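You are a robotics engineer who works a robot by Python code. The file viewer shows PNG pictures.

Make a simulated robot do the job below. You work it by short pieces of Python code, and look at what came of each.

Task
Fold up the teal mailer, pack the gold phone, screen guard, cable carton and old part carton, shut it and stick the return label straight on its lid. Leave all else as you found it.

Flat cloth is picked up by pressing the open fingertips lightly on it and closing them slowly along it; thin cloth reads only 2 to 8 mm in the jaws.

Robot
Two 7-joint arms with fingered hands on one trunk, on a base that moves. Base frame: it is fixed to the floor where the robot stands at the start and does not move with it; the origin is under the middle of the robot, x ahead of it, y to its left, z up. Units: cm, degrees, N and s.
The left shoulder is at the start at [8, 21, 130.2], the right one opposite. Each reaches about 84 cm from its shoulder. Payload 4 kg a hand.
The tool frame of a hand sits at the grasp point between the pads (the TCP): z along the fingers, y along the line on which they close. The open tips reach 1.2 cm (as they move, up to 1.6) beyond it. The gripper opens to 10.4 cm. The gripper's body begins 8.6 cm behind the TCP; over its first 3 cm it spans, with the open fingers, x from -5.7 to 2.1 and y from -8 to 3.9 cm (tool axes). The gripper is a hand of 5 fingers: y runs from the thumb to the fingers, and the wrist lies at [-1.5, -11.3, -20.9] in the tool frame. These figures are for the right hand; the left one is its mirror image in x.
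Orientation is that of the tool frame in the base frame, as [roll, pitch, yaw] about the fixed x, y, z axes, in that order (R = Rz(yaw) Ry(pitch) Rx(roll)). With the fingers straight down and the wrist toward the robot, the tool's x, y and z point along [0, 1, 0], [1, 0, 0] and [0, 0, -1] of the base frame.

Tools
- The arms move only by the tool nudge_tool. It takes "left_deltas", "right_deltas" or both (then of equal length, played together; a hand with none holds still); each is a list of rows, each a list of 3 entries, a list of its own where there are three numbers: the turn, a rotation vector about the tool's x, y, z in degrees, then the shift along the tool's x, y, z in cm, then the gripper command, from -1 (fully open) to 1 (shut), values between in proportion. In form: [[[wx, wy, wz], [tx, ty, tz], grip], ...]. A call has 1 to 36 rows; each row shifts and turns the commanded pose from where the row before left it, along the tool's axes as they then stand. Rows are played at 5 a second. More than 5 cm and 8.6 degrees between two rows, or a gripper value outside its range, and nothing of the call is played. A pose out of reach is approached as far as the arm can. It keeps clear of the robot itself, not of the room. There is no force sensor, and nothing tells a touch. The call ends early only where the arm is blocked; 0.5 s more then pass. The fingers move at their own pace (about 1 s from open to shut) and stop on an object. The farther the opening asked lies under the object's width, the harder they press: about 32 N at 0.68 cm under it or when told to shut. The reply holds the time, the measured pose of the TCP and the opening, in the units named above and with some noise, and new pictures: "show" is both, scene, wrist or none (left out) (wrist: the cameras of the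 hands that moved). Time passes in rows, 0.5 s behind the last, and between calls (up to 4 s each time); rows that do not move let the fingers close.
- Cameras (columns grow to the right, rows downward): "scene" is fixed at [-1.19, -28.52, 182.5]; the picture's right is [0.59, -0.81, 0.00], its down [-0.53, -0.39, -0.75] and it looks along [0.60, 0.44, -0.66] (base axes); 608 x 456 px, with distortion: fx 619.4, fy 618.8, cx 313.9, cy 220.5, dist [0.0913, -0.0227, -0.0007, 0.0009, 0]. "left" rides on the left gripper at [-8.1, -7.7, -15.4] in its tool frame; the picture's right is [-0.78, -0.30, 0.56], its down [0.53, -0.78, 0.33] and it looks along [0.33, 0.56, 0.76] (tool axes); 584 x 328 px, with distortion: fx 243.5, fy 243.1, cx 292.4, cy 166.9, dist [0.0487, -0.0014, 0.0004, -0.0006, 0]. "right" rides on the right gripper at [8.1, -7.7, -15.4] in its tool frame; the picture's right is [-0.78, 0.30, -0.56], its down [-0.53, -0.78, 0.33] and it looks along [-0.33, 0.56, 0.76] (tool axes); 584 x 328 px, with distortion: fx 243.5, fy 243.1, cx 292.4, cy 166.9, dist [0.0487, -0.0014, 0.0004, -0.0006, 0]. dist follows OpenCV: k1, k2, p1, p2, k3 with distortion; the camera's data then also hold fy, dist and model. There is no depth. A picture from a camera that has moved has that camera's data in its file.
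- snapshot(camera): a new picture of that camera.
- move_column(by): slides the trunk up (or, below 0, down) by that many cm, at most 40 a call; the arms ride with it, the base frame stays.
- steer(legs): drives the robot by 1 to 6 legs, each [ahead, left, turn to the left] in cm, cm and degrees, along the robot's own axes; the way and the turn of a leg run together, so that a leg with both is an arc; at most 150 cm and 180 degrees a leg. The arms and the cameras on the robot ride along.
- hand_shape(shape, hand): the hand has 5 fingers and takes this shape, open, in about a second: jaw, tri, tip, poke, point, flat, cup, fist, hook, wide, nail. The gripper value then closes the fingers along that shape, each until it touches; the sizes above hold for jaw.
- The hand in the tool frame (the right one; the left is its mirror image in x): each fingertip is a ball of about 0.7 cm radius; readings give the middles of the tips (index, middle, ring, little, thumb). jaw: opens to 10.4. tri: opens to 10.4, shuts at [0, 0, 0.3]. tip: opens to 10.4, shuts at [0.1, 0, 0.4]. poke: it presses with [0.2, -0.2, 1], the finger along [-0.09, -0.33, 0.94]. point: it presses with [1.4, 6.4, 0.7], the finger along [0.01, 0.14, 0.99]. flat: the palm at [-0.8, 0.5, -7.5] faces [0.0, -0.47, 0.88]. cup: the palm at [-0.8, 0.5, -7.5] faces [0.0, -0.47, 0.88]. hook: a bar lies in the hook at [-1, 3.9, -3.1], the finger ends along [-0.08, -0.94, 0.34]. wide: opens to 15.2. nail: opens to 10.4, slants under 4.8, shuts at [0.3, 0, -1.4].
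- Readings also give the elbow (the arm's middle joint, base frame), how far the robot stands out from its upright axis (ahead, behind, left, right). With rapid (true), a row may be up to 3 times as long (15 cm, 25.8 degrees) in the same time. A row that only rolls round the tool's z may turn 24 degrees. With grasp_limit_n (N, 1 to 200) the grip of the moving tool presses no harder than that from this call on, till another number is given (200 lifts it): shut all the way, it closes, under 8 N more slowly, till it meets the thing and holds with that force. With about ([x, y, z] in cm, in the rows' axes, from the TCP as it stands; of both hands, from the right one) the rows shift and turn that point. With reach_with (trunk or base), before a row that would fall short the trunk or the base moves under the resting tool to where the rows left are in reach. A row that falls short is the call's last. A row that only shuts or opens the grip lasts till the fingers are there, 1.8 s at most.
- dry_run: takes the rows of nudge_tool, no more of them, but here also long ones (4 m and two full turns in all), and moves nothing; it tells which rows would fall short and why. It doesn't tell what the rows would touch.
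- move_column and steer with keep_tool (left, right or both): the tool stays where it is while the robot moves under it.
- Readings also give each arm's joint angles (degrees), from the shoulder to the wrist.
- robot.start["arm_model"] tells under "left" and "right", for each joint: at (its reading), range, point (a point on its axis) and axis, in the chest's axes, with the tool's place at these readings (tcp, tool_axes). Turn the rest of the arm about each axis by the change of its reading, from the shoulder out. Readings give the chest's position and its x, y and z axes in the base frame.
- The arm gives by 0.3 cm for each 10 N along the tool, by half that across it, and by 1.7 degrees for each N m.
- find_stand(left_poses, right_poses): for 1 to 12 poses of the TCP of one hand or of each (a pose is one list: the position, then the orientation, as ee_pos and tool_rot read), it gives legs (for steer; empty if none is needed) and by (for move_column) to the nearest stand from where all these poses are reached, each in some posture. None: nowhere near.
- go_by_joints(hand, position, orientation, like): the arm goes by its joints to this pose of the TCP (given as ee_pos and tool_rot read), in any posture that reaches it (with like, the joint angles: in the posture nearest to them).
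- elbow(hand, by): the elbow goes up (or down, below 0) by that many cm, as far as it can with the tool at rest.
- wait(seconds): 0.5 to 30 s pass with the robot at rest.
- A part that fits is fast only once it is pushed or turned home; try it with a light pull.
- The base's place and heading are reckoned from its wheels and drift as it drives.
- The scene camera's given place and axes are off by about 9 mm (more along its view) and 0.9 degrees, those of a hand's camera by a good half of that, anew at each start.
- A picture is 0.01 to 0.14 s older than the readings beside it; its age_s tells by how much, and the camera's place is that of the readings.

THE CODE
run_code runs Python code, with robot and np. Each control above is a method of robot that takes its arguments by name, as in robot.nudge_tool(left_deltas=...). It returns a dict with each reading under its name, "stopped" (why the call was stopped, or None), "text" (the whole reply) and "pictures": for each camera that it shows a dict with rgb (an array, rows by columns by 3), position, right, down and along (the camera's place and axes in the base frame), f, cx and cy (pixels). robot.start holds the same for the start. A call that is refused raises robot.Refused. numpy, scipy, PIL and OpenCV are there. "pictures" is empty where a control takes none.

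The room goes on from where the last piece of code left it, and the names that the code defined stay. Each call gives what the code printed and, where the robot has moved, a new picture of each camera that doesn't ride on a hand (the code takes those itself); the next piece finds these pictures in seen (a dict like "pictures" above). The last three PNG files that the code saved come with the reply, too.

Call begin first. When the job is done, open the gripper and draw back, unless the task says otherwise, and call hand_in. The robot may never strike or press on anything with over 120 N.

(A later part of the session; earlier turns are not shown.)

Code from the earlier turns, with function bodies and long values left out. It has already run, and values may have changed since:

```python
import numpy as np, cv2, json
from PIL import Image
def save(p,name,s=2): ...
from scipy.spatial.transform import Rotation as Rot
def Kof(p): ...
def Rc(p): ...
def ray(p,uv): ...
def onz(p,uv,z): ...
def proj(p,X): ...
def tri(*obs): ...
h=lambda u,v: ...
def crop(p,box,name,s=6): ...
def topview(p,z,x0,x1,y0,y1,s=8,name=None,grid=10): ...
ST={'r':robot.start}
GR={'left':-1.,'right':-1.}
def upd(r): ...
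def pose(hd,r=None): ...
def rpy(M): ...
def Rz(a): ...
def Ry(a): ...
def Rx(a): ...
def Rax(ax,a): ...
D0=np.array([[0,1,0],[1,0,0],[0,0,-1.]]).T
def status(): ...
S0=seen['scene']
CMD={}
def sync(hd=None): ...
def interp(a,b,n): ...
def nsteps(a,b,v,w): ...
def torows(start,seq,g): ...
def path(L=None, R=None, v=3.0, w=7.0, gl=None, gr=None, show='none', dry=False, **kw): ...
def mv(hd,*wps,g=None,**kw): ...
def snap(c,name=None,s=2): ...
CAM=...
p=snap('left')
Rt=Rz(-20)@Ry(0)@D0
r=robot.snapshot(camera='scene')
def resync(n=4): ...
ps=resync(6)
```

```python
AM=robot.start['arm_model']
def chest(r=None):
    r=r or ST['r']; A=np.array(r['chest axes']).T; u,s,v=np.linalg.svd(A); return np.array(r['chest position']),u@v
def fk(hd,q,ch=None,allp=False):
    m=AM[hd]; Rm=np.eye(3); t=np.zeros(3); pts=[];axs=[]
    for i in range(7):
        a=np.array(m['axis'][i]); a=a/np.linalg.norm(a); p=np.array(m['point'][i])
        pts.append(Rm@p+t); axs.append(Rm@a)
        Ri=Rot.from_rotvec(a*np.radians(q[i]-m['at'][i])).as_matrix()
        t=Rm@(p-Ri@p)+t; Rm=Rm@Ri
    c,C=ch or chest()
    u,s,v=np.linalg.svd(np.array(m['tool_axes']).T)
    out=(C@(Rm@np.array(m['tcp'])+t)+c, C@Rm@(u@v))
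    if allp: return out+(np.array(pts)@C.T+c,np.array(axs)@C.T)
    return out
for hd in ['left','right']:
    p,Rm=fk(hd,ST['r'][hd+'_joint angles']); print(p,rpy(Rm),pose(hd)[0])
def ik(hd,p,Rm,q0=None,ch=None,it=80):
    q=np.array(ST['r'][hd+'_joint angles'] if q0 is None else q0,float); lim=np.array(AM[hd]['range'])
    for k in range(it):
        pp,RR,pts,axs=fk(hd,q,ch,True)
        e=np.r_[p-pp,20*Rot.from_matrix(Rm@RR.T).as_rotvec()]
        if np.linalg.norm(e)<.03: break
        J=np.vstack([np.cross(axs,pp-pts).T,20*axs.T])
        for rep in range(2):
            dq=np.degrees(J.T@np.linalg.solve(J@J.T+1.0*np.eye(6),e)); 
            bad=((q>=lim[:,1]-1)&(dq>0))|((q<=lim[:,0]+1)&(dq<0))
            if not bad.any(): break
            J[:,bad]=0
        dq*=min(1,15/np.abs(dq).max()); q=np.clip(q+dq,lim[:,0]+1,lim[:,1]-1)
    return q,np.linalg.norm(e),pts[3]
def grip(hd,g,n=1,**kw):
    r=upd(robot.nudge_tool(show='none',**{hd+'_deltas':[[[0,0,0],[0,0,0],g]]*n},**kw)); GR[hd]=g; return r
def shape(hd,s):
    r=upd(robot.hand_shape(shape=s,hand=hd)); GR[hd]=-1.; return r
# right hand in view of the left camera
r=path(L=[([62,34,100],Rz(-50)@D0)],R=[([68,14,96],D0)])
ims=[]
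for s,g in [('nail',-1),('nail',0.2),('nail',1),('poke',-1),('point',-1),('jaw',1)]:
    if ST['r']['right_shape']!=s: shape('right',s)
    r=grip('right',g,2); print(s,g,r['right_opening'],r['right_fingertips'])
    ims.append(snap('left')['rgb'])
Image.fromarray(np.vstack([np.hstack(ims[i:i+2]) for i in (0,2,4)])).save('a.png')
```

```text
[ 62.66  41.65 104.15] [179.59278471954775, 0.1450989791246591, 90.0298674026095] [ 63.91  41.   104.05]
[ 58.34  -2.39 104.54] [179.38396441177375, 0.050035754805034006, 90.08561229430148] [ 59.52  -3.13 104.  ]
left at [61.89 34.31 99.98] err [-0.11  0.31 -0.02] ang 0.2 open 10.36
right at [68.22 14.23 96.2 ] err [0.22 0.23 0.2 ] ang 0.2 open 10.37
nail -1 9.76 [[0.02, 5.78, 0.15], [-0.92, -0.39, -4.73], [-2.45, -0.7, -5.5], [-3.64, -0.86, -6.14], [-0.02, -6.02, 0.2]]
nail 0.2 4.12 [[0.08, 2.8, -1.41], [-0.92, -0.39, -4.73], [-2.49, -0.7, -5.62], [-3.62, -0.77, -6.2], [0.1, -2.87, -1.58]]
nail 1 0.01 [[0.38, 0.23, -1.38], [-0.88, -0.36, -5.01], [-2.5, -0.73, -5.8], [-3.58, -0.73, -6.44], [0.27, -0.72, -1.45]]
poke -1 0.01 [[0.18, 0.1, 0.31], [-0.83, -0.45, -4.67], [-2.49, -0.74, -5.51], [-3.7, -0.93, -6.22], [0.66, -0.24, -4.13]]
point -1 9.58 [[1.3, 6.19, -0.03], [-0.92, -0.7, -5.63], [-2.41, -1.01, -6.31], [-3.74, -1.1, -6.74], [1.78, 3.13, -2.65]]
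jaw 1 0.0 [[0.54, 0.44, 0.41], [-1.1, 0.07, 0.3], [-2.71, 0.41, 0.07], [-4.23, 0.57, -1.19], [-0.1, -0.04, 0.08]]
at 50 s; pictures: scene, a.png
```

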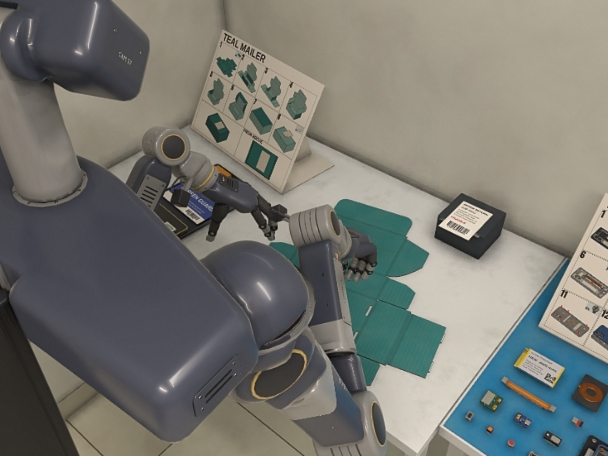

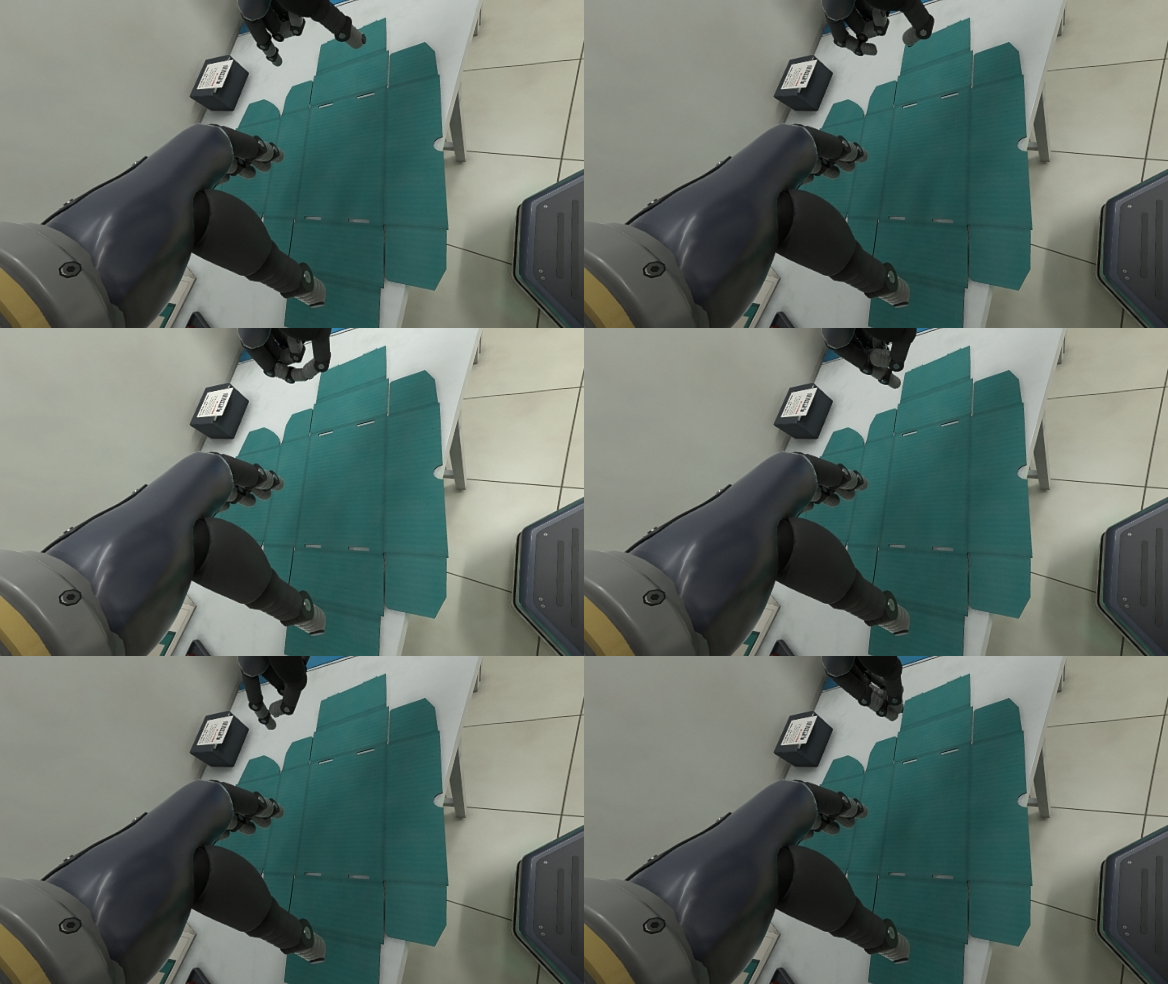

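```python
shape('right','poke'); shape('left','poke')
CAL=[]
def shot(hd):
    upd(robot.wait(seconds=.5)); p=snap(hd); p['tool']=pose(hd); p['cam']=hd; return p
mv('right',([62,-12,104],Rz(0)@D0))
for p,Rm in [([72,42,97],Rz(-40)@D0),([78,36,104],Rz(-10)@Ry(10)@D0),([66,30,92],Rz(-20)@Ry(-10)@D0),([76,40,92],Rz(-75)@D0),([82,30,100],Rz(-40)@Rx(-20)@D0),([68,24,95],Rz(10)@Rx(-15)@D0)]:
    mv('left',(p,Rm)); CAL.append(shot('left'))
mv('left',([62,56,104],D0))
for p,Rm in [([72,4,97],Rz(40)@D0),([78,10,104],Rz(10)@Ry(10)@D0),([66,16,92],Rz(20)@Ry(-10)@D0),([76,6,92],Rz(75)@D0),([82,16,100],Rz(40)@Rx(20)@D0),([68,20,95],Rz(-10)@Rx(15)@D0)]:
    mv('right',(p,Rm)); CAL.append(shot('right'))
mv('right',([62,-12,104],Rz(0)@D0))
def sheet(ps,name,nc=2):
    ims=[p['rgb'] if isinstance(p,dict) else p for p in ps]
    while len(ims)%nc: ims.append(ims[0]*0)
    Image.fromarray(np.vstack([np.hstack(ims[i:i+nc]) for i in range(0,len(ims),nc)])).save(name)
sheet(CAL[:6],'a.png'); sheet(CAL[6:],'b.png')
```

```text
right at [ 61.98 -11.42 104.02] err [-0.02  0.58  0.02] ang 0.1 open 0.0
left at [71.92 42.31 96.72] err [-0.08  0.31 -0.28] ang 0.4 open 0.0
left at [ 78.    36.3  103.96] err [ 0.    0.3  -0.04] ang 0.2 open 0.0
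left at [65.83 30.12 91.83] err [-0.17  0.12 -0.17] ang 0.2 open 0.0
left at [76.08 40.07 92.06] err [0.08 0.07 0.06] ang 0.4 open 0.0
left at [ 81.89  30.25 100.05] err [-0.11  0.25  0.05] ang 0.4 open 0.0
left at [67.88 24.18 94.95] err [-0.12  0.18 -0.05] ang 0.3 open 0.0
left at [ 62.04  56.15 104.25] err [0.04 0.15 0.25] ang 0.3 open 0.0
right at [72.22  4.28 97.16] err [0.22 0.28 0.16] ang 0.5 open 0.0
right at [ 77.98  10.43 103.99] err [-0.02  0.43 -0.01] ang 0.4 open 0.0
right at [66.08 16.23 92.12] err [0.08 0.23 0.12] ang 0.2 open 0.0
right at [76.07  6.39 91.93] err [ 0.07  0.39 -0.07] ang 0.1 open 0.0
right at [ 82.07  16.46 100.06] err [0.07 0.46 0.06] ang 0.2 open 0.0
right at [68.03 20.29 94.84] err [ 0.03  0.29 -0.16] ang 0.3 open 0.0
right at [ 62.06 -11.86 104.12] err [0.06 0.14 0.12] ang 0.4 open 0.0
at 91 s; pictures: scene, a.png, b.png
```

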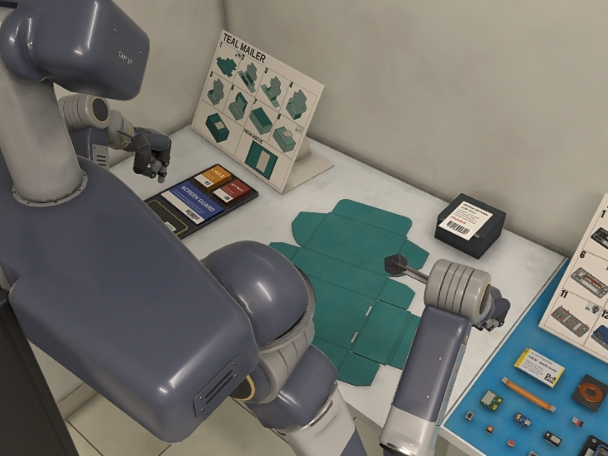

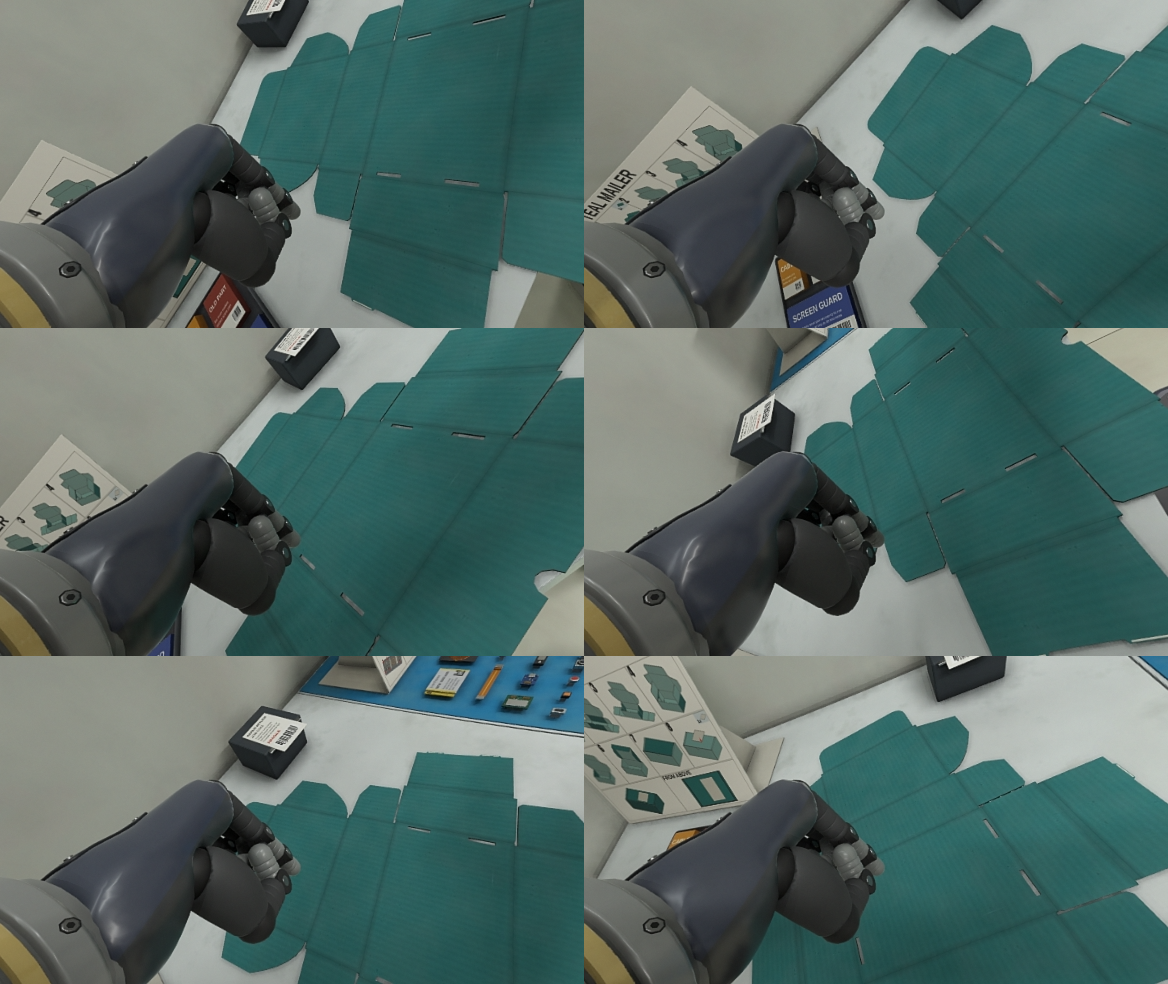

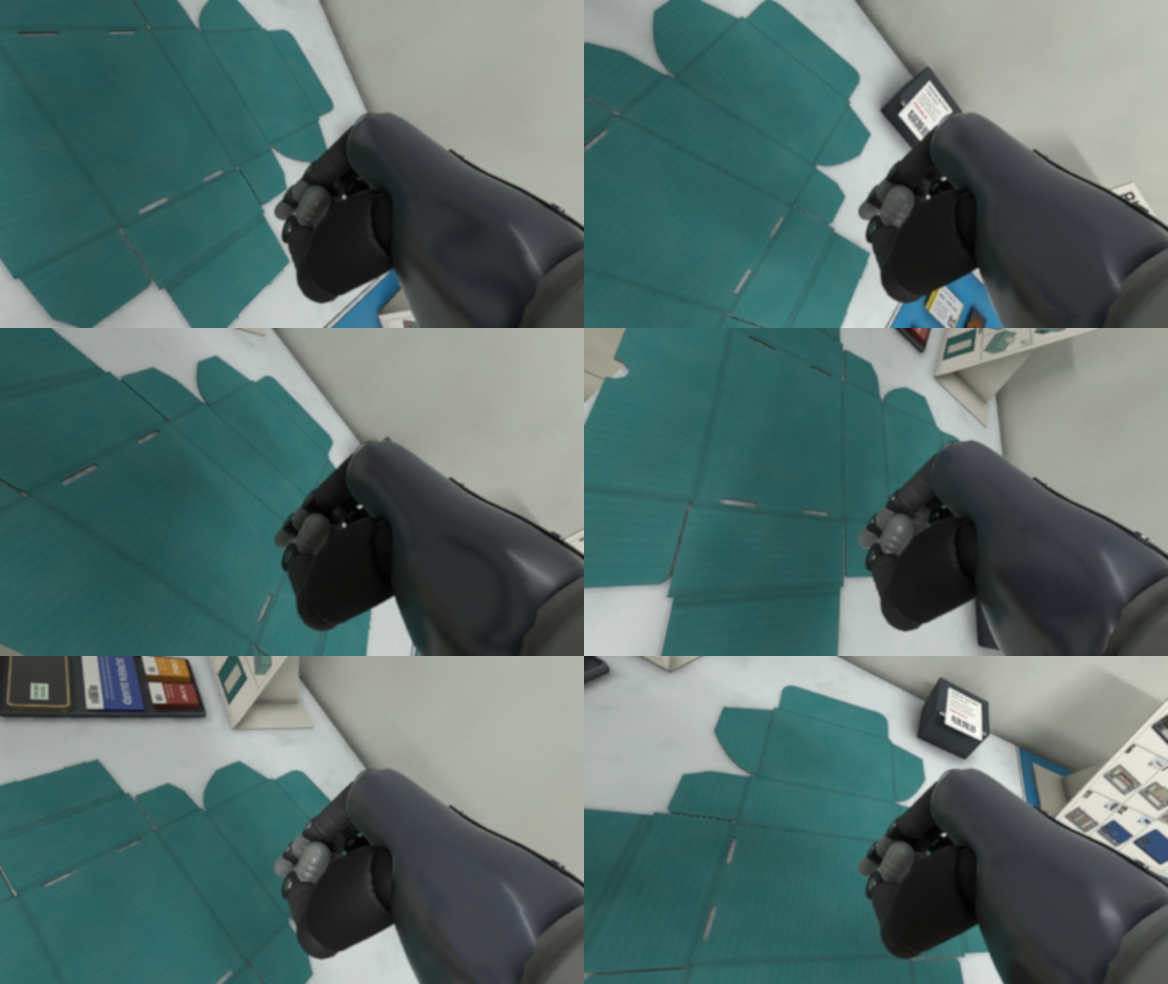

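```python
def tips(hd):
    p,Rm=pose(hd); return p+np.array(ST['r'][hd+'_fingertips'])@Rm.T
import io,contextlib
def quiet(f,*a,**k):
    with contextlib.redirect_stdout(io.StringIO()) as b: r=f(*a,**k)
    if 'STOPPED' in b.getvalue(): print(b.getvalue())
    return r
def probe(hd,xy,z0,z1,Rm,dz=.25):
    quiet(mv,hd,([*xy,z0],Rm)); upd(robot.wait(seconds=.5)); e0=pose(hd)[0][2]-z0; t0=np.array(ST['r'][hd+'_fingertips'][0])
    for z in np.arange(z0-dz,z1,-dz):
        quiet(mv,hd,([*xy,z],Rm)); p=pose(hd)[0]; t=np.array(ST['r'][hd+'_fingertips'][0])
        print('%.2f'%z,p,'lag %.2f'%(p[2]-z-e0),t-t0,'tipz %.2f'%tips(hd)[0][2])
        if p[2]-z-e0+abs(t-t0).max()>.4: break
    quiet(mv,hd,([*xy,z0+3],Rm))
probe('right',(60,-3),83.5,79.5,D0)
probe('left',(62,54),83.5,79.5,D0)
```

```text
83.25 [59.95 -2.83 83.32] lag -0.02 [0. 0. 0.] tipz 83.00
83.00 [60.1  -2.88 83.01] lag -0.08 [0. 0. 0.] tipz 82.69
82.75 [60.2  -2.84 82.81] lag -0.03 [0. 0. 0.] tipz 82.49
82.50 [60.03 -2.73 82.47] lag -0.12 [0. 0. 0.] tipz 82.15
82.25 [60.02 -2.82 82.32] lag -0.02 [0. 0. 0.] tipz 82.00
82.00 [60.12 -2.8  82.  ] lag -0.09 [0. 0. 0.] tipz 81.68
81.75 [60.12 -2.69 81.92] lag 0.08 [0. 0. 0.] tipz 81.60
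81.50 [60.18 -2.81 81.51] lag -0.08 [0. 0. 0.] tipz 81.19
81.25 [60.1  -2.69 81.29] lag -0.05 [0. 0. 0.] tipz 80.97
81.00 [60.18 -2.69 81.11] lag 0.02 [ 0.14 -0.15 -0.1 ] tipz 80.89
80.75 [60.23 -2.66 81.06] lag 0.22 [-0.09 -0.16 -0.02] tipz 80.76
80.50 [60.34 -2.7  81.01] lag 0.42 [-0.09 -0.16 -0.02] tipz 80.71
83.25 [61.99 54.18 83.17] lag -0.03 [0. 0. 0.] tipz 82.87
83.00 [62.05 54.19 82.93] lag -0.02 [0. 0. 0.] tipz 82.63
82.75 [62.1  54.19 82.64] lag -0.06 [0. 0. 0.] tipz 82.34
82.50 [62.08 54.13 82.37] lag -0.08 [0. 0. 0.] tipz 82.07
82.25 [62.12 54.2  82.09] lag -0.11 [0. 0. 0.] tipz 81.79
82.00 [62.   54.12 81.96] lag 0.01 [0. 0. 0.] tipz 81.66
81.75 [61.99 54.24 81.61] lag -0.09 [0. 0. 0.] tipz 81.31
81.50 [62.02 54.26 81.35] lag -0.10 [0. 0. 0.] tipz 81.05
81.25 [62.14 54.12 81.14] lag -0.06 [0. 0. 0.] tipz 80.84
81.00 [61.99 54.07 80.99] lag 0.04 [ 0.14 -0.19 -0.06] tipz 80.75
80.75 [62.09 54.08 80.96] lag 0.26 [ 0.   -0.2  -0.09] tipz 80.75
at 113 s; pictures: scene
```

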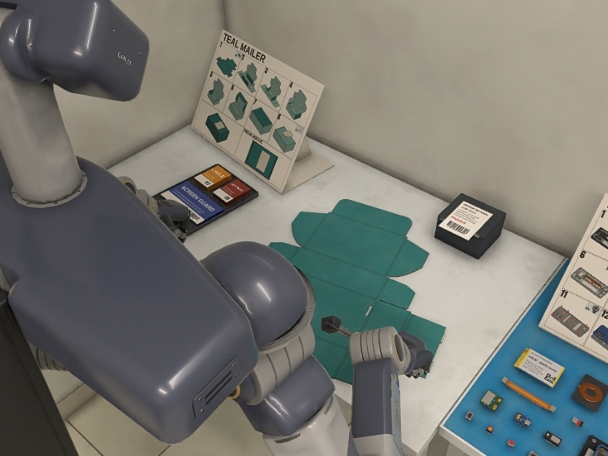

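```python
mv('right',([62,-12,100],D0)); mv('left',([62,56,100],D0))
ZT=80.05
def rectify(p,O,A,B,a0,a1,b0,b1,s):
    # plane O + a*A + b*B ; picture up = +a, left = +b
    xs=a1-(np.arange(int((a1-a0)*s))+.5)/s; ys=b1-(np.arange(int((b1-b0)*s))+.5)/s
    X,Y=np.meshgrid(xs,ys,indexing='ij'); pts=np.array(O)+X.reshape(-1,1)*np.array(A)+Y.reshape(-1,1)*np.array(B)
    Yc=(pts-p['position'])@Rc(p); a=Yc[:,0]/Yc[:,2]; b=Yc[:,1]/Yc[:,2]; r2=a*a+b*b; k=p['dist']; f=1+k[0]*r2+k[1]*r2*r2
    u=(a*f+2*k[2]*a*b+k[3]*(r2+2*a*a))*p['f']+p['cx']; v=(b*f+k[2]*(r2+2*b*b)+2*k[3]*a*b)*p['fy']+p['cy']
    bad=(Yc[:,2]<=0)|(r2>4); u[bad]=-9; v[bad]=-9
    return cv2.remap(p['rgb'],u.reshape(X.shape).astype('f4'),v.reshape(X.shape).astype('f4'),cv2.INTER_CUBIC)
def gridded(im,a1,b1,s,g=5):
    ov=im.copy(); H,W=im.shape[:2]
    As=[a for a in np.arange(-200,200,g) if 0<=(a1-a)*s<H]; Bs=[b for b in np.arange(-200,200,g) if 0<=(b1-b)*s<W]
    for a in As: r=int((a1-a)*s); cv2.line(ov,(0,r),(W,r),(255,255,0),1)
    for b in Bs: c=int((b1-b)*s); cv2.line(ov,(c,0),(c,H),(255,255,0),1)
    im=cv2.addWeighted(im,.75,ov,.25,0)
    for a in As: cv2.putText(im,'%g'%a,(2,int((a1-a)*s)-2),0,.45,(255,60,60),1)
    for b in Bs: cv2.putText(im,'%g'%b,(int((b1-b)*s)+2,12),0,.45,(255,60,60),1)
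    return im
Rb=Rz(10)
Image.fromarray(gridded(rectify(S0,[69.7,23.5,80.3],Rb[:,0],Rb[:,1],-20,40,-30,30,20),40,30,20)).save('a.png')
Image.fromarray(gridded(rectify(CAL[0],[69.7,23.5,80.3],Rb[:,0],Rb[:,1],-20,40,-30,30,20),40,30,20)).save('b.png')
```

```text
right at [ 62.15 -11.69 100.25] err [0.15 0.31 0.25] ang 0.2 open 0.0
left at [ 62.08  56.36 100.01] err [0.08 0.36 0.01] ang 0.3 open 0.0
at 116 s; pictures: scene, a.png, b.png
```

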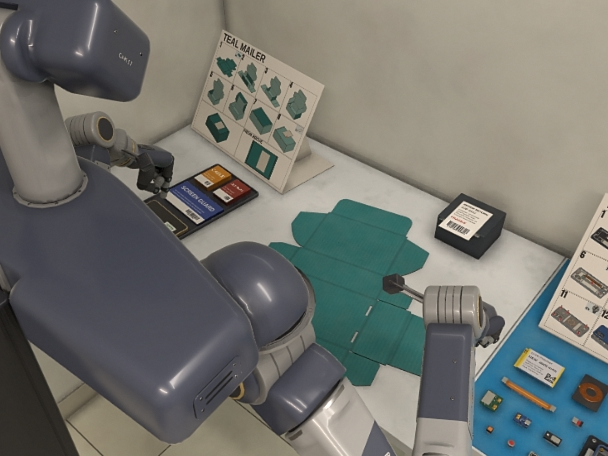

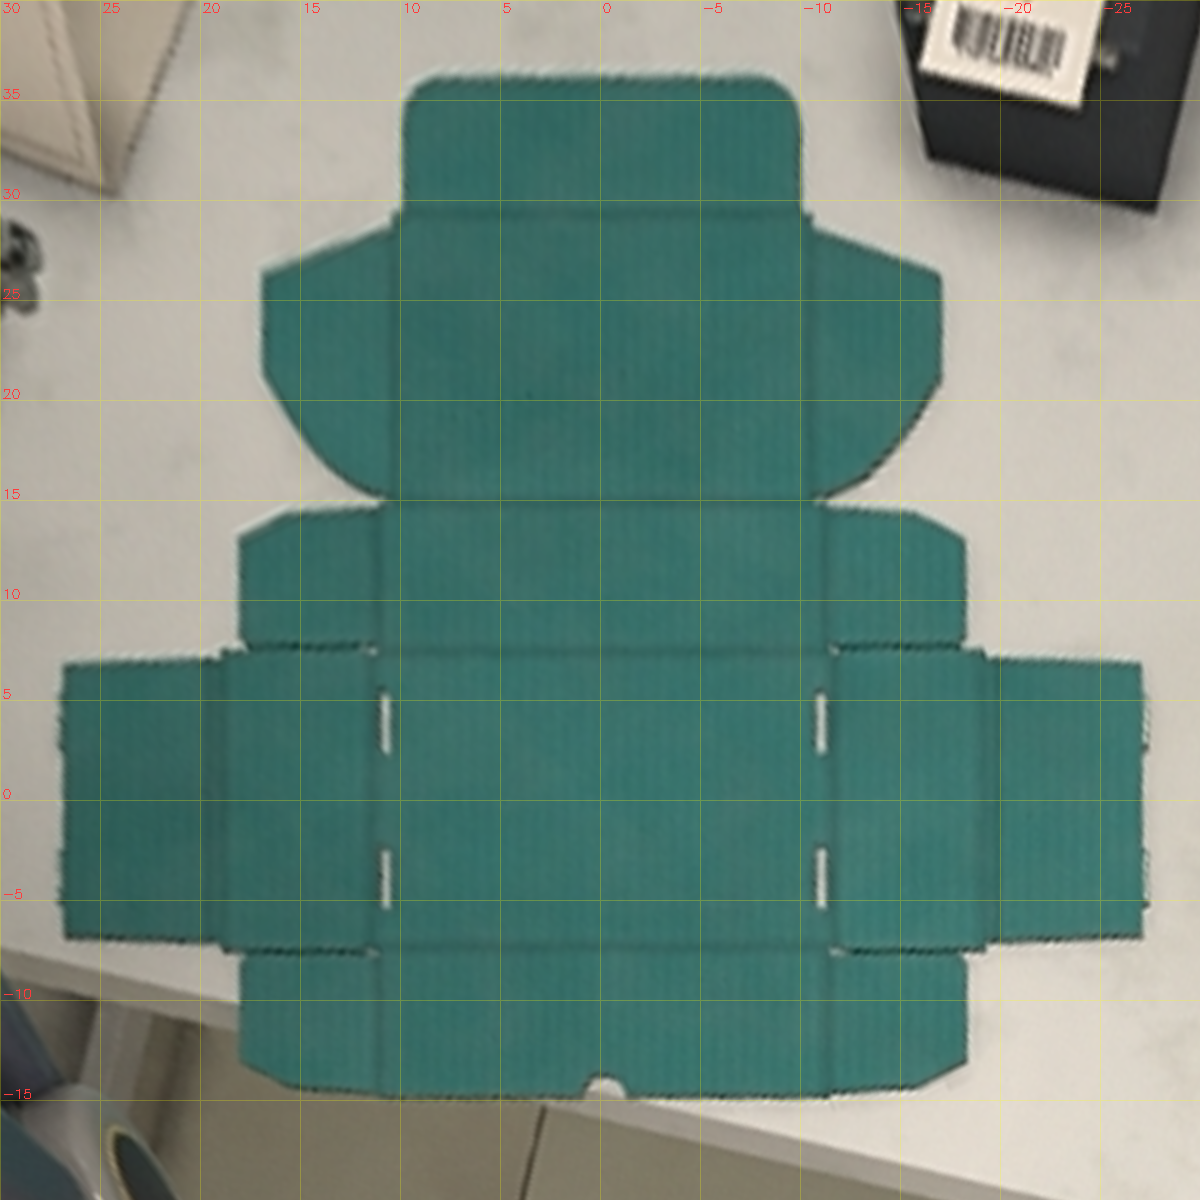

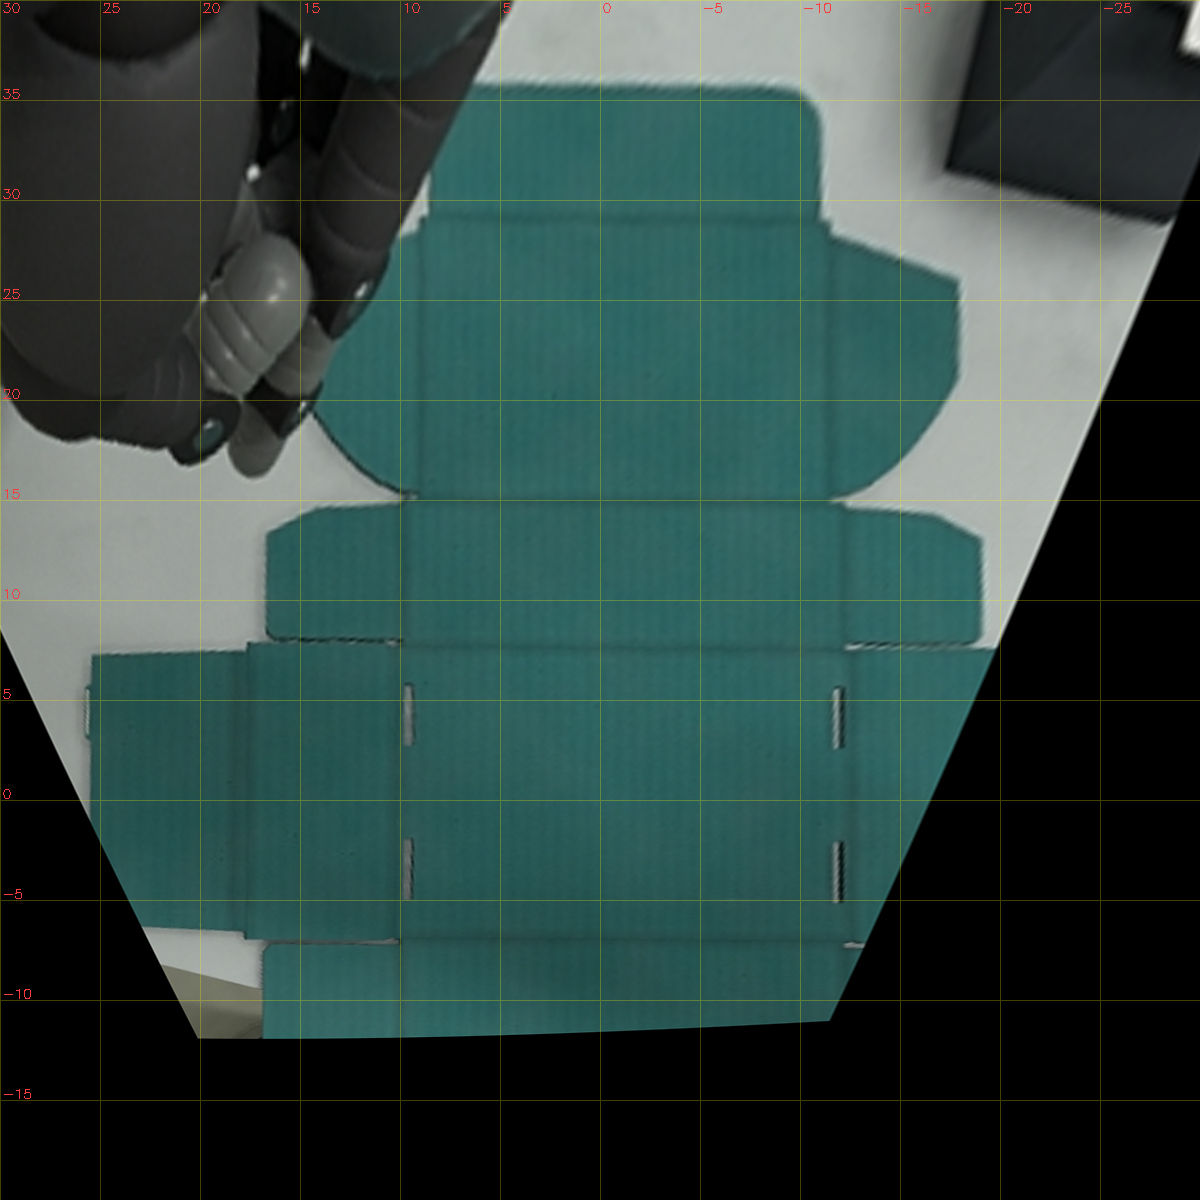

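```python
from scipy.optimize import least_squares
from scipy import ndimage as ndi
def teal(rgb):
    f=rgb.astype(float); return (f[...,1]-f[...,0])/(f[...,1]+f[...,0]+1)
def edgepts(p):
    rgb=p['rgb']; t=ndi.gaussian_filter(teal(rgb),.7); m=(t>.17)&(rgb[...,1]>45)
    m=ndi.binary_opening(m,iterations=2); lab,n=ndi.label(m); m=lab==(np.bincount(lab[lab>0]).argmax()); m=ndi.binary_fill_holes(m)
    cs,_=cv2.findContours(m.astype('u1'),cv2.RETR_EXTERNAL,cv2.CHAIN_APPROX_NONE); c=max(cs,key=len)[:,0].astype(float)
    ms=ndi.gaussian_filter(m.astype(float),2); gy,gx=np.gradient(ms); red=rgb[...,0].astype(float); out=[]
    for x,y in c[::3]:
        if not(7<x<m.shape[1]-8 and 7<y<m.shape[0]-8): continue
        n=-np.array([gx[int(y),int(x)],gy[int(y),int(x)]]); n/=np.linalg.norm(n)+1e-9
        s=np.arange(-5,6.01,.25); pr=ndi.map_coordinates(red,[y+s*n[1],x+s*n[0]],order=1)
        lo,hi=pr[:4].mean(),pr[-4:].mean()
        if hi<115 or lo>75: continue
        k=np.where(pr<(lo+hi)/2)[0].max()
        if k>=len(s)-1: continue
        ss=s[k]+.25*((lo+hi)/2-pr[k])/(pr[k+1]-pr[k]); out.append([x+ss*n[0],y+ss*n[1]])
    return np.array(out)
V0=np.array([(36.1,8),(35.5,9.3),(34,9.9),(29.4,9.9),(29.4,10.4),(28.6,10.4),(26.3,17),(21.2,17),(18,14.8),(16.2,12.9),(15.2,10.8),(14.8,11.1),(14.4,15.8),(13.1,18.1),(8,18.1),(7.5,19.0),(7.1,19.0),(6.8,26.9),(-6.8,26.9),(-7.1,19),(-7.5,19),(-8,18.1),(-13.1,18.1),(-14.4,15.8),(-14.8,11.1)])
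def segd(Q,V):
    V=np.vstack([[V[0,0],0],V,[V[-1,0],0]]); Q=np.c_[Q[:,0],np.abs(Q[:,1])]; A=V[:-1];B=V[1:]-A
    D=Q[:,None]-A; t=np.clip((D*B).sum(2)/(B*B).sum(1),0,1); E=D-t[...,None]*B; d=np.linalg.norm(E,axis=2); k=d.argmin(1); i=np.arange(len(Q))
    return d[i,k]*np.sign(E[i,k,0]*B[k,1]-E[i,k,1]*B[k,0])
def corr(p,c):
    q=dict(p); M=Rc(p); M2=M@Rot.from_rotvec(np.radians(c[3:])).as_matrix()
    q['position']=np.array(p['position'])+M@c[:3]; q['right'],q['down'],q['along']=M2.T; return q
S0['cam']='scene'
views=CAL+[S0]; NP=[]
for p in views:
    e=edgepts(p); n=cv2.undistortPoints(e[:,None],Kof(p),np.array(p['dist'],float))[:,0]; NP.append(np.c_[n,np.ones(len(n))])
def res(x,per=False):
    C={'left':x[:6],'right':x[6:12],'scene':x[12:18]}; V=V0+x[21:].reshape(-1,2); out=[]
    for p,n in zip(views,NP):
        q=corr(p,C[p['cam']]); d=n@Rc(q).T; t=(ZT+.15-q['position'][2])/d[:,2]; X=q['position']+d*t[:,None]
        Q=((X-[x[18],x[19],0])@Rz(x[20]))[:,:2]; out.append(segd(Q,V)/(.05+t*np.linalg.norm(d,axis=1)**2/p['f']*.5))
    if per: return out
    return np.concatenate(out+[x[:12]/.5*3,x[12:18]/np.array([1,1,1.5,.9,.9,.9])*2,x[21:]/.3*2])
x0=np.r_[np.zeros(18),69.7,22.6,10,np.zeros(V0.size)]
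sol=least_squares(res,x0,loss='soft_l1',f_scale=1.5); x=sol.x
print(x[:6],x[6:12],x[12:18],x[18:21]); print([(len(o),round(float(np.median(np.abs(o))),2)) for o in res(x,True)])
print((V0+x[21:].reshape(-1,2)).T)
CC={'left':x[:6].copy(),'right':x[6:12].copy(),'scene':x[12:18].copy()}
```

```text
[ 0.62 -0.2  -0.71  0.1  -0.24  0.12] [ 0.19 -0.06  1.3  -0.56  0.13 -0.28] [ 0.34  0.42 -0.23 -0.13  0.4   0.42] [69.53 21.87  9.44]
[(183, 0.14), (195, 0.26), (145, 0.49), (191, 0.31), (177, 0.29), (167, 0.32), (182, 0.2), (184, 0.27), (123, 1.21), (167, 0.28), (124, 0.47), (204, 0.46), (238, 0.25)]
[[ 36.14  35.5   34.05  29.41  29.4   28.61  26.29  21.14  17.9   16.04  15.04  14.64  14.4   13.04   7.55   7.58   7.17   6.88  -6.87  -7.08  -7.45  -7.53
  -13.02 -14.31 -14.67]
 [  8.1    9.35   9.95   9.94  10.33  10.58  16.94  16.96  14.89  13.02  10.78  11.37  15.72  18.21  18.06  19.12  19.07  27.03  27.    19.13  19.13  18.17
   18.24  15.77  11.11]]
at 116 s; pictures: none, as the robot has not moved
```

```python
def cam(c,name=None,s=2):
    p=corr(snap(c),CC[c]); p['cam']=c
    if name: save(p,name,s)
    return p
Rl=Rz(-70)@Ry(-20)@Rx(0)@D0
pl=np.array([72,30,99.])
cp=pl+Rl@CAM['left'][0]; CR=Rl@CAM['left'][1]; print(cp,CR)
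tgt=cp+CR@np.array([9,-6,22.]); print(tgt)
print(ik('left',pl,Rl))
```

```text
[ 60.11  38.98 110.84] [[-0.76  0.29  0.58]
 [-0.18  0.76 -0.63]
 [-0.63 -0.58 -0.52]]
[64.26 18.99 97.14]
(array([  2.89,  31.72,   5.3 ,  76.83,  52.27, -90.71, -68.51]), np.float64(0.000575379042587178), array([ 39.79,  43.03, 103.46]))
at 116 s; pictures: none, as the robot has not moved
```

```python
Rr=Rz(12)@Rx(28)@D0
path(L=[(pl,Rl)],R=[([66,17,91],Rr)])
HS={}
ims=[]
for s,g in [('poke',-1),('point',-1),('nail',-1),('nail',.2),('nail',1),('jaw',-1),('jaw',.5),('tip',.5),('flat',-1),('hook',-1),('fist',-1),('wide',-1)]:
    if ST['r']['right_shape']!=s: shape('right',s)
    r=grip('right',g,2); c=cam('left'); p,Rm=pose('right'); HS[(s,g)]=(c,p,Rm,r['right_fingertips'])
    print(s,g,r['right_opening'],r['right_fingertips'])
    im=gridded(rectify(c,p,-Rm[:,2],Rm[:,1],-3,15,-10,12,17),15,12,17)
    for t in r['right_fingertips']:
        X=p+Rm@np.array(t); o=c['position']; k=((p-o)@Rm[:,0])/((X-o)@Rm[:,0]); Y=Rm.T@(o+(X-o)*k-p)
        cv2.circle(im,(int((12-Y[1])*17),int((15+Y[2])*17)),12,(255,0,0),1)
    cv2.putText(im,'%s %g'%(s,g),(30,40),0,.6,(255,255,255),2); ims.append(im)
sheet(ims,'a.png',3)
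```

```text
left at [71.79 30.09 98.87] err [-0.21  0.09 -0.13] ang 0.4 open 0.0
right at [65.97 17.27 90.89] err [-0.03  0.27 -0.11] ang 0.4 open 0.0
poke -1 0.0 [[0.21, 0.05, 0.37], [-0.9, -0.4, -4.72], [-2.53, -0.7, -5.54], [-3.68, -0.83, -6.11], [0.6, -0.29, -4.12]]
point -1 0.0 [[1.29, 5.84, 0.32], [-1.01, -0.65, -5.74], [-2.52, -0.88, -6.34], [-3.63, -1.0, -6.62], [1.85, 3.16, -2.77]]
nail -1 9.94 [[0.0, 5.79, 0.2], [-0.95, -0.37, -4.68], [-2.53, -0.68, -5.59], [-3.65, -0.85, -6.21], [0.02, -5.86, 0.17]]
nail 0.2 4.19 [[0.12, 2.78, -1.36], [-0.95, -0.37, -4.68], [-2.47, -0.73, -5.62], [-3.56, -0.77, -6.18], [0.07, -2.82, -1.52]]
nail 1 0.01 [[0.41, 0.37, -1.41], [-0.92, -0.48, -4.89], [-2.55, -0.72, -5.91], [-3.55, -0.78, -6.35], [0.22, -0.71, -1.49]]
jaw -1 10.29 [[0.53, 5.62, 0.42], [-1.09, 5.92, 0.46], [-2.82, 6.02, -0.05], [-4.25, 5.61, -1.92], [0.0, -6.05, 0.22]]
jaw 0.5 2.59 [[0.61, 2.04, 0.47], [-1.07, 1.98, 0.46], [-2.72, 2.12, 0.16], [-4.26, 2.26, -1.12], [-0.07, -2.04, 0.33]]
tip 0.5 2.83 [[0.11, 2.04, 0.41], [-0.82, -0.46, -4.73], [-2.47, -0.7, -5.49], [-3.71, -0.76, -6.2], [0.01, -2.12, 0.29]]
flat -1 0.02 [[1.25, 9.69, -2.37], [-1.12, 10.52, -1.88], [-3.26, 9.66, -2.46], [-5.48, 7.55, -3.57], [4.0, 5.59, -4.61]]
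hook -1 3.98 [[0.85, 3.31, -1.74], [-0.95, 3.73, -1.01], [-2.8, 3.05, -1.64], [-4.71, 2.16, -3.11], [5.05, 4.83, -4.2]]
fist -1 9.6 [[0.64, -0.46, -5.82], [-0.98, -0.61, -5.78], [-2.47, -1.0, -6.36], [-3.69, -1.04, -6.69], [2.02, 1.81, -1.99]]
wide -1 15.18 [[0.62, 8.21, -1.47], [-1.05, 8.34, -1.29], [-2.7, 8.26, -1.69], [-4.64, 7.83, -3.72], [0.02, -8.38, -1.47]]
at 141 s; pictures: scene, a.png
```

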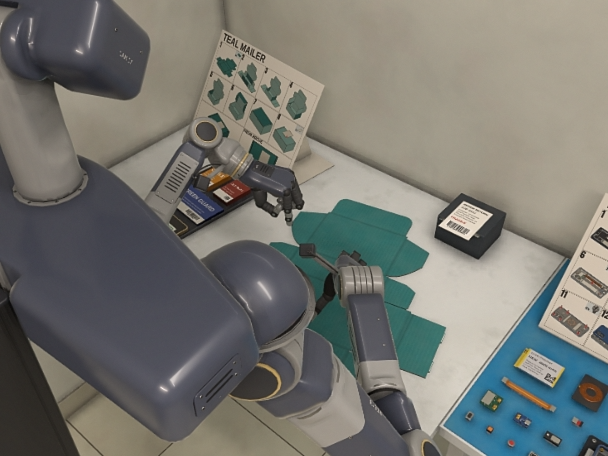

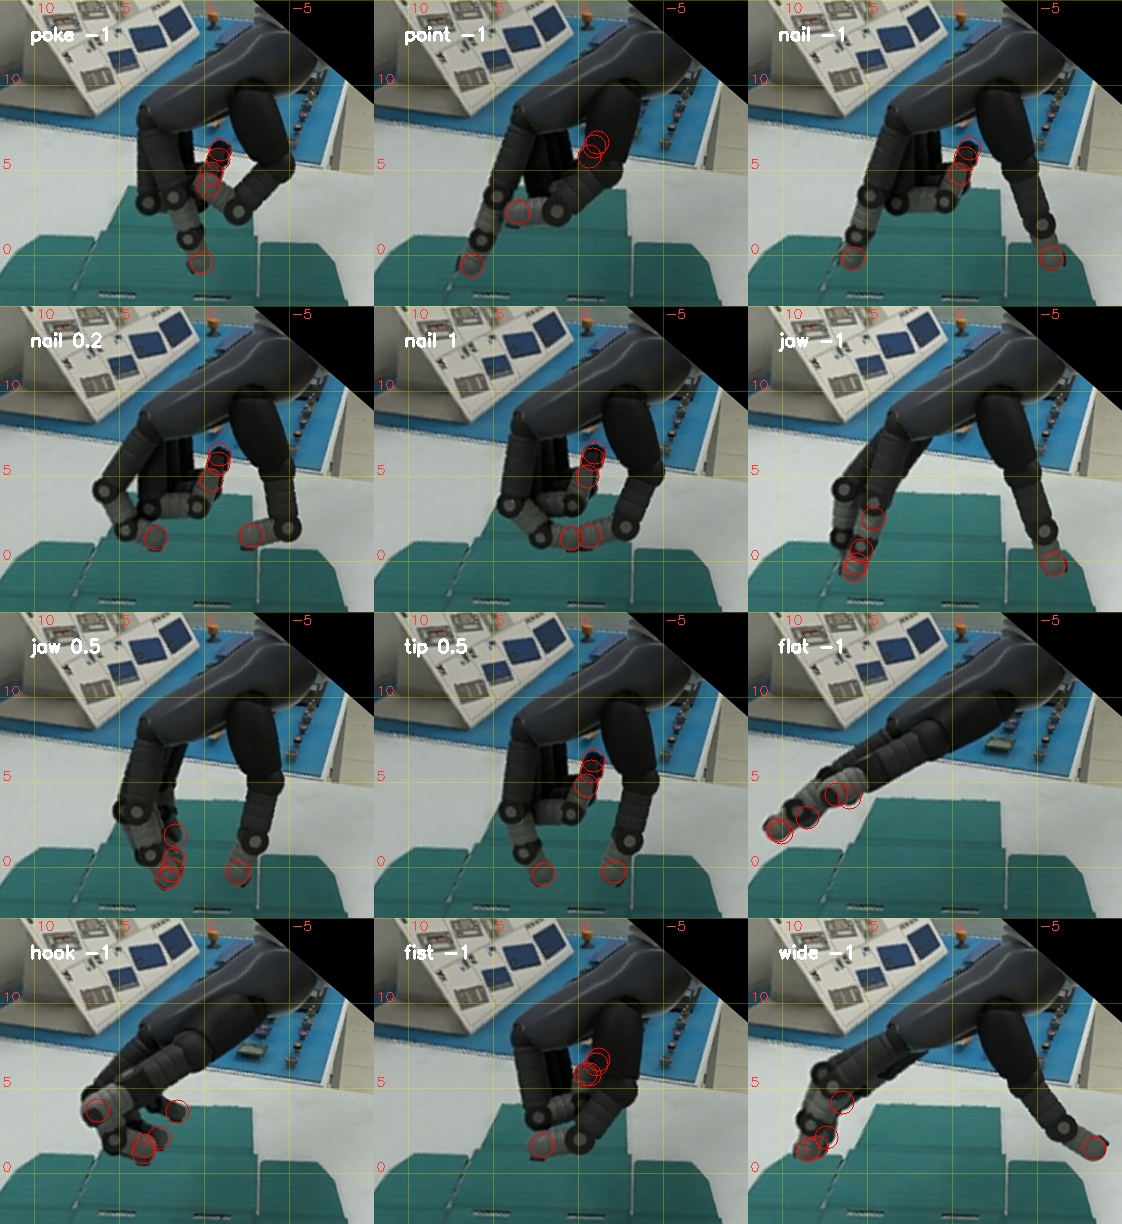

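```python
BX={'o':np.array([69.53,21.87,ZT]),'yaw':9.44}
TH=.2
def W(u,v,z): return BX['o']+Rz(BX['yaw'])@np.array([u,v,z],float)
def Bf(X): return (np.array(X)-BX['o'])@Rz(BX['yaw'])
def RB(yaw=0,pitch=0,roll=0): return Rz(BX['yaw']+yaw)@Ry(pitch)@Rx(roll)@D0
def mir(P,s): return [(u,v*s) for u,v in P]
PAN={'base':(None,None,None,[(7.35,11.45),(7.35,-11.45),(-7.35,-11.45),(-7.35,11.45)]),
 'F':('base',(-7.35,0),(0,1),[(-7.35,11.1),(-14.7,11.1),(-14.7,1),(-13.7,0),(-14.7,-1),(-14.7,-11.1),(-7.35,-11.1)]),
 'B':('base',(7.35,0),(0,-1),[(7.35,11.1),(14.75,11.1),(14.75,-11.1),(7.35,-11.1)]),
 'lid':('B',(14.75,0),(0,-1),[(14.75,10.4),(29.4,10.4),(29.4,-10.4),(14.75,-10.4)]),
 'tuck':('lid',(29.4,0),(0,-1),[(29.4,9.95),(34.05,9.95),(35.5,9.35),(36.1,8.1),(36.1,-8.1),(35.5,-9.35),(34.05,-9.95),(29.4,-9.95)])}
for n,s in (('L',1),('R',-1)):
    PAN['Fe'+n]=('F',(0,11.1*s),(s,0),mir([(-7.65,11.1),(-7.65,17.8),(-8,18.2),(-13.02,18.2),(-14.3,15.75),(-14.6,11.1)],s))
    PAN['Be'+n]=('B',(0,11.1*s),(s,0),mir([(7.65,11.1),(7.65,17.8),(8,18.2),(13.02,18.2),(14.3,15.75),(14.6,11.1)],s))
    PAN['S'+n]=('base',(0,11.45*s),(s,0),mir([(-7.5,11.45),(-7.5,18.9),(7.5,18.9),(7.5,11.45)],s))
    PAN['T'+n]=('S'+n,(0,18.9*s),(s,0),mir([(-7.1,18.9),(-7.1,19.7),(7.1,19.7),(7.1,18.9)],s))
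    PAN['I'+n]=('T'+n,(0,19.7*s),(s,0),mir([(-7.1,19.7),(-6.87,26.95),(6.87,26.95),(7.1,19.7)],s))
    PAN['W'+n]=('lid',(0,10.4*s),(s,0),mir([(15,10.4),(16.04,13.02),(17.9,14.89),(21.14,16.96),(26.29,16.94),(28.61,10.4)],s))
ANG={k:0. for k in PAN}
def PT(k,A=None):
    A=A or ANG
    if k=='base': return np.eye(3),np.array([0,0,TH/2])
    par,p,ax,_=PAN[k]; R0,t0=PT(par,A); p=np.array([*p,0.]); Ri=Rax([*ax,0],A.get(k,0))
    return R0@Ri,R0@(p-Ri@p)+t0
def PP(k,u,v,n=0,A=None):
    Rm,t=PT(k,A); return W(*(Rm@np.array([u,v,n])+t))
def overlay(p,A=None,s=2,keys=None,col=(255,255,0)):
    im=np.array(Image.fromarray(p['rgb']).resize((p['rgb'].shape[1]*s,p['rgb'].shape[0]*s),Image.LANCZOS))
    for k in keys or PAN:
        V=np.array([PP(k,u,v,0,A) for u,v in PAN[k][3]]); V=np.vstack([V,V[:1]])
        for a,b in zip(V[:-1],V[1:]):
            X=a+(b-a)*np.linspace(0,1,8)[:,None]; Y=(X-p['position'])@Rc(p); ok=(Y[:,2]>1)&(np.hypot(Y[:,0],Y[:,1])<2*Y[:,2])
            if ok.sum()>1: cv2.polylines(im,[np.round(((proj(p,X[ok])+.5)*s-.5)*16).astype('i4')],False,col,1,cv2.LINE_AA,4)
    return im
def sv(im,name): Image.fromarray(im).save(name)
shape('right','poke'); shape('left','nail'); grip('left',.2,2); print(ST['r']['left_fingertips'])
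path(L=[(W(-14,14,16),RB(0,-25))],R=[(W(-1,-7,8),RB(55))])
c=cam('left'); sv(overlay(c),'a.png')
Rb=Rz(BX['yaw']); sv(gridded(rectify(corr(S0,CC['scene']),W(0,0,0),Rb[:,0],Rb[:,1],-25,5,-30,30,20),5,30,20),'b.png'); status()
```

```text
[[-0.04, 2.76, -1.41], [0.94, -0.4, -4.72], [2.54, -0.68, -5.52], [3.73, -0.85, -6.16], [-0.15, -2.79, -1.52]]
left at [53.31 33.49 96.13] err [-0.11  0.11  0.08] ang 0.3 open 4.15
right at [69.86 15.16 88.14] err [0.17 0.36 0.09] ang 0.4 open 0.0
left [53.31, 33.49, 96.13] [155.0, 0.1, 99.2] nail open 4.15 q [22.2, -50.3, -34.2, 126.9, -56.5, -23.8, 35.4] elb [2.62, 33.94, 112.44]
right [69.86, 15.16, 88.14] [-179.9, -0.3, 154.7] poke open 0.0 q [37.4, 58.8, -95.7, 76.2, 77.8, -44.2, -29.9] elb [45.05, -16.79, 114.55]
base [17.92, 21.36, -0.0] chest [19.17, 20.53, 130.19] t 148.5
at 149 s; pictures: scene, a.png, b.png
```

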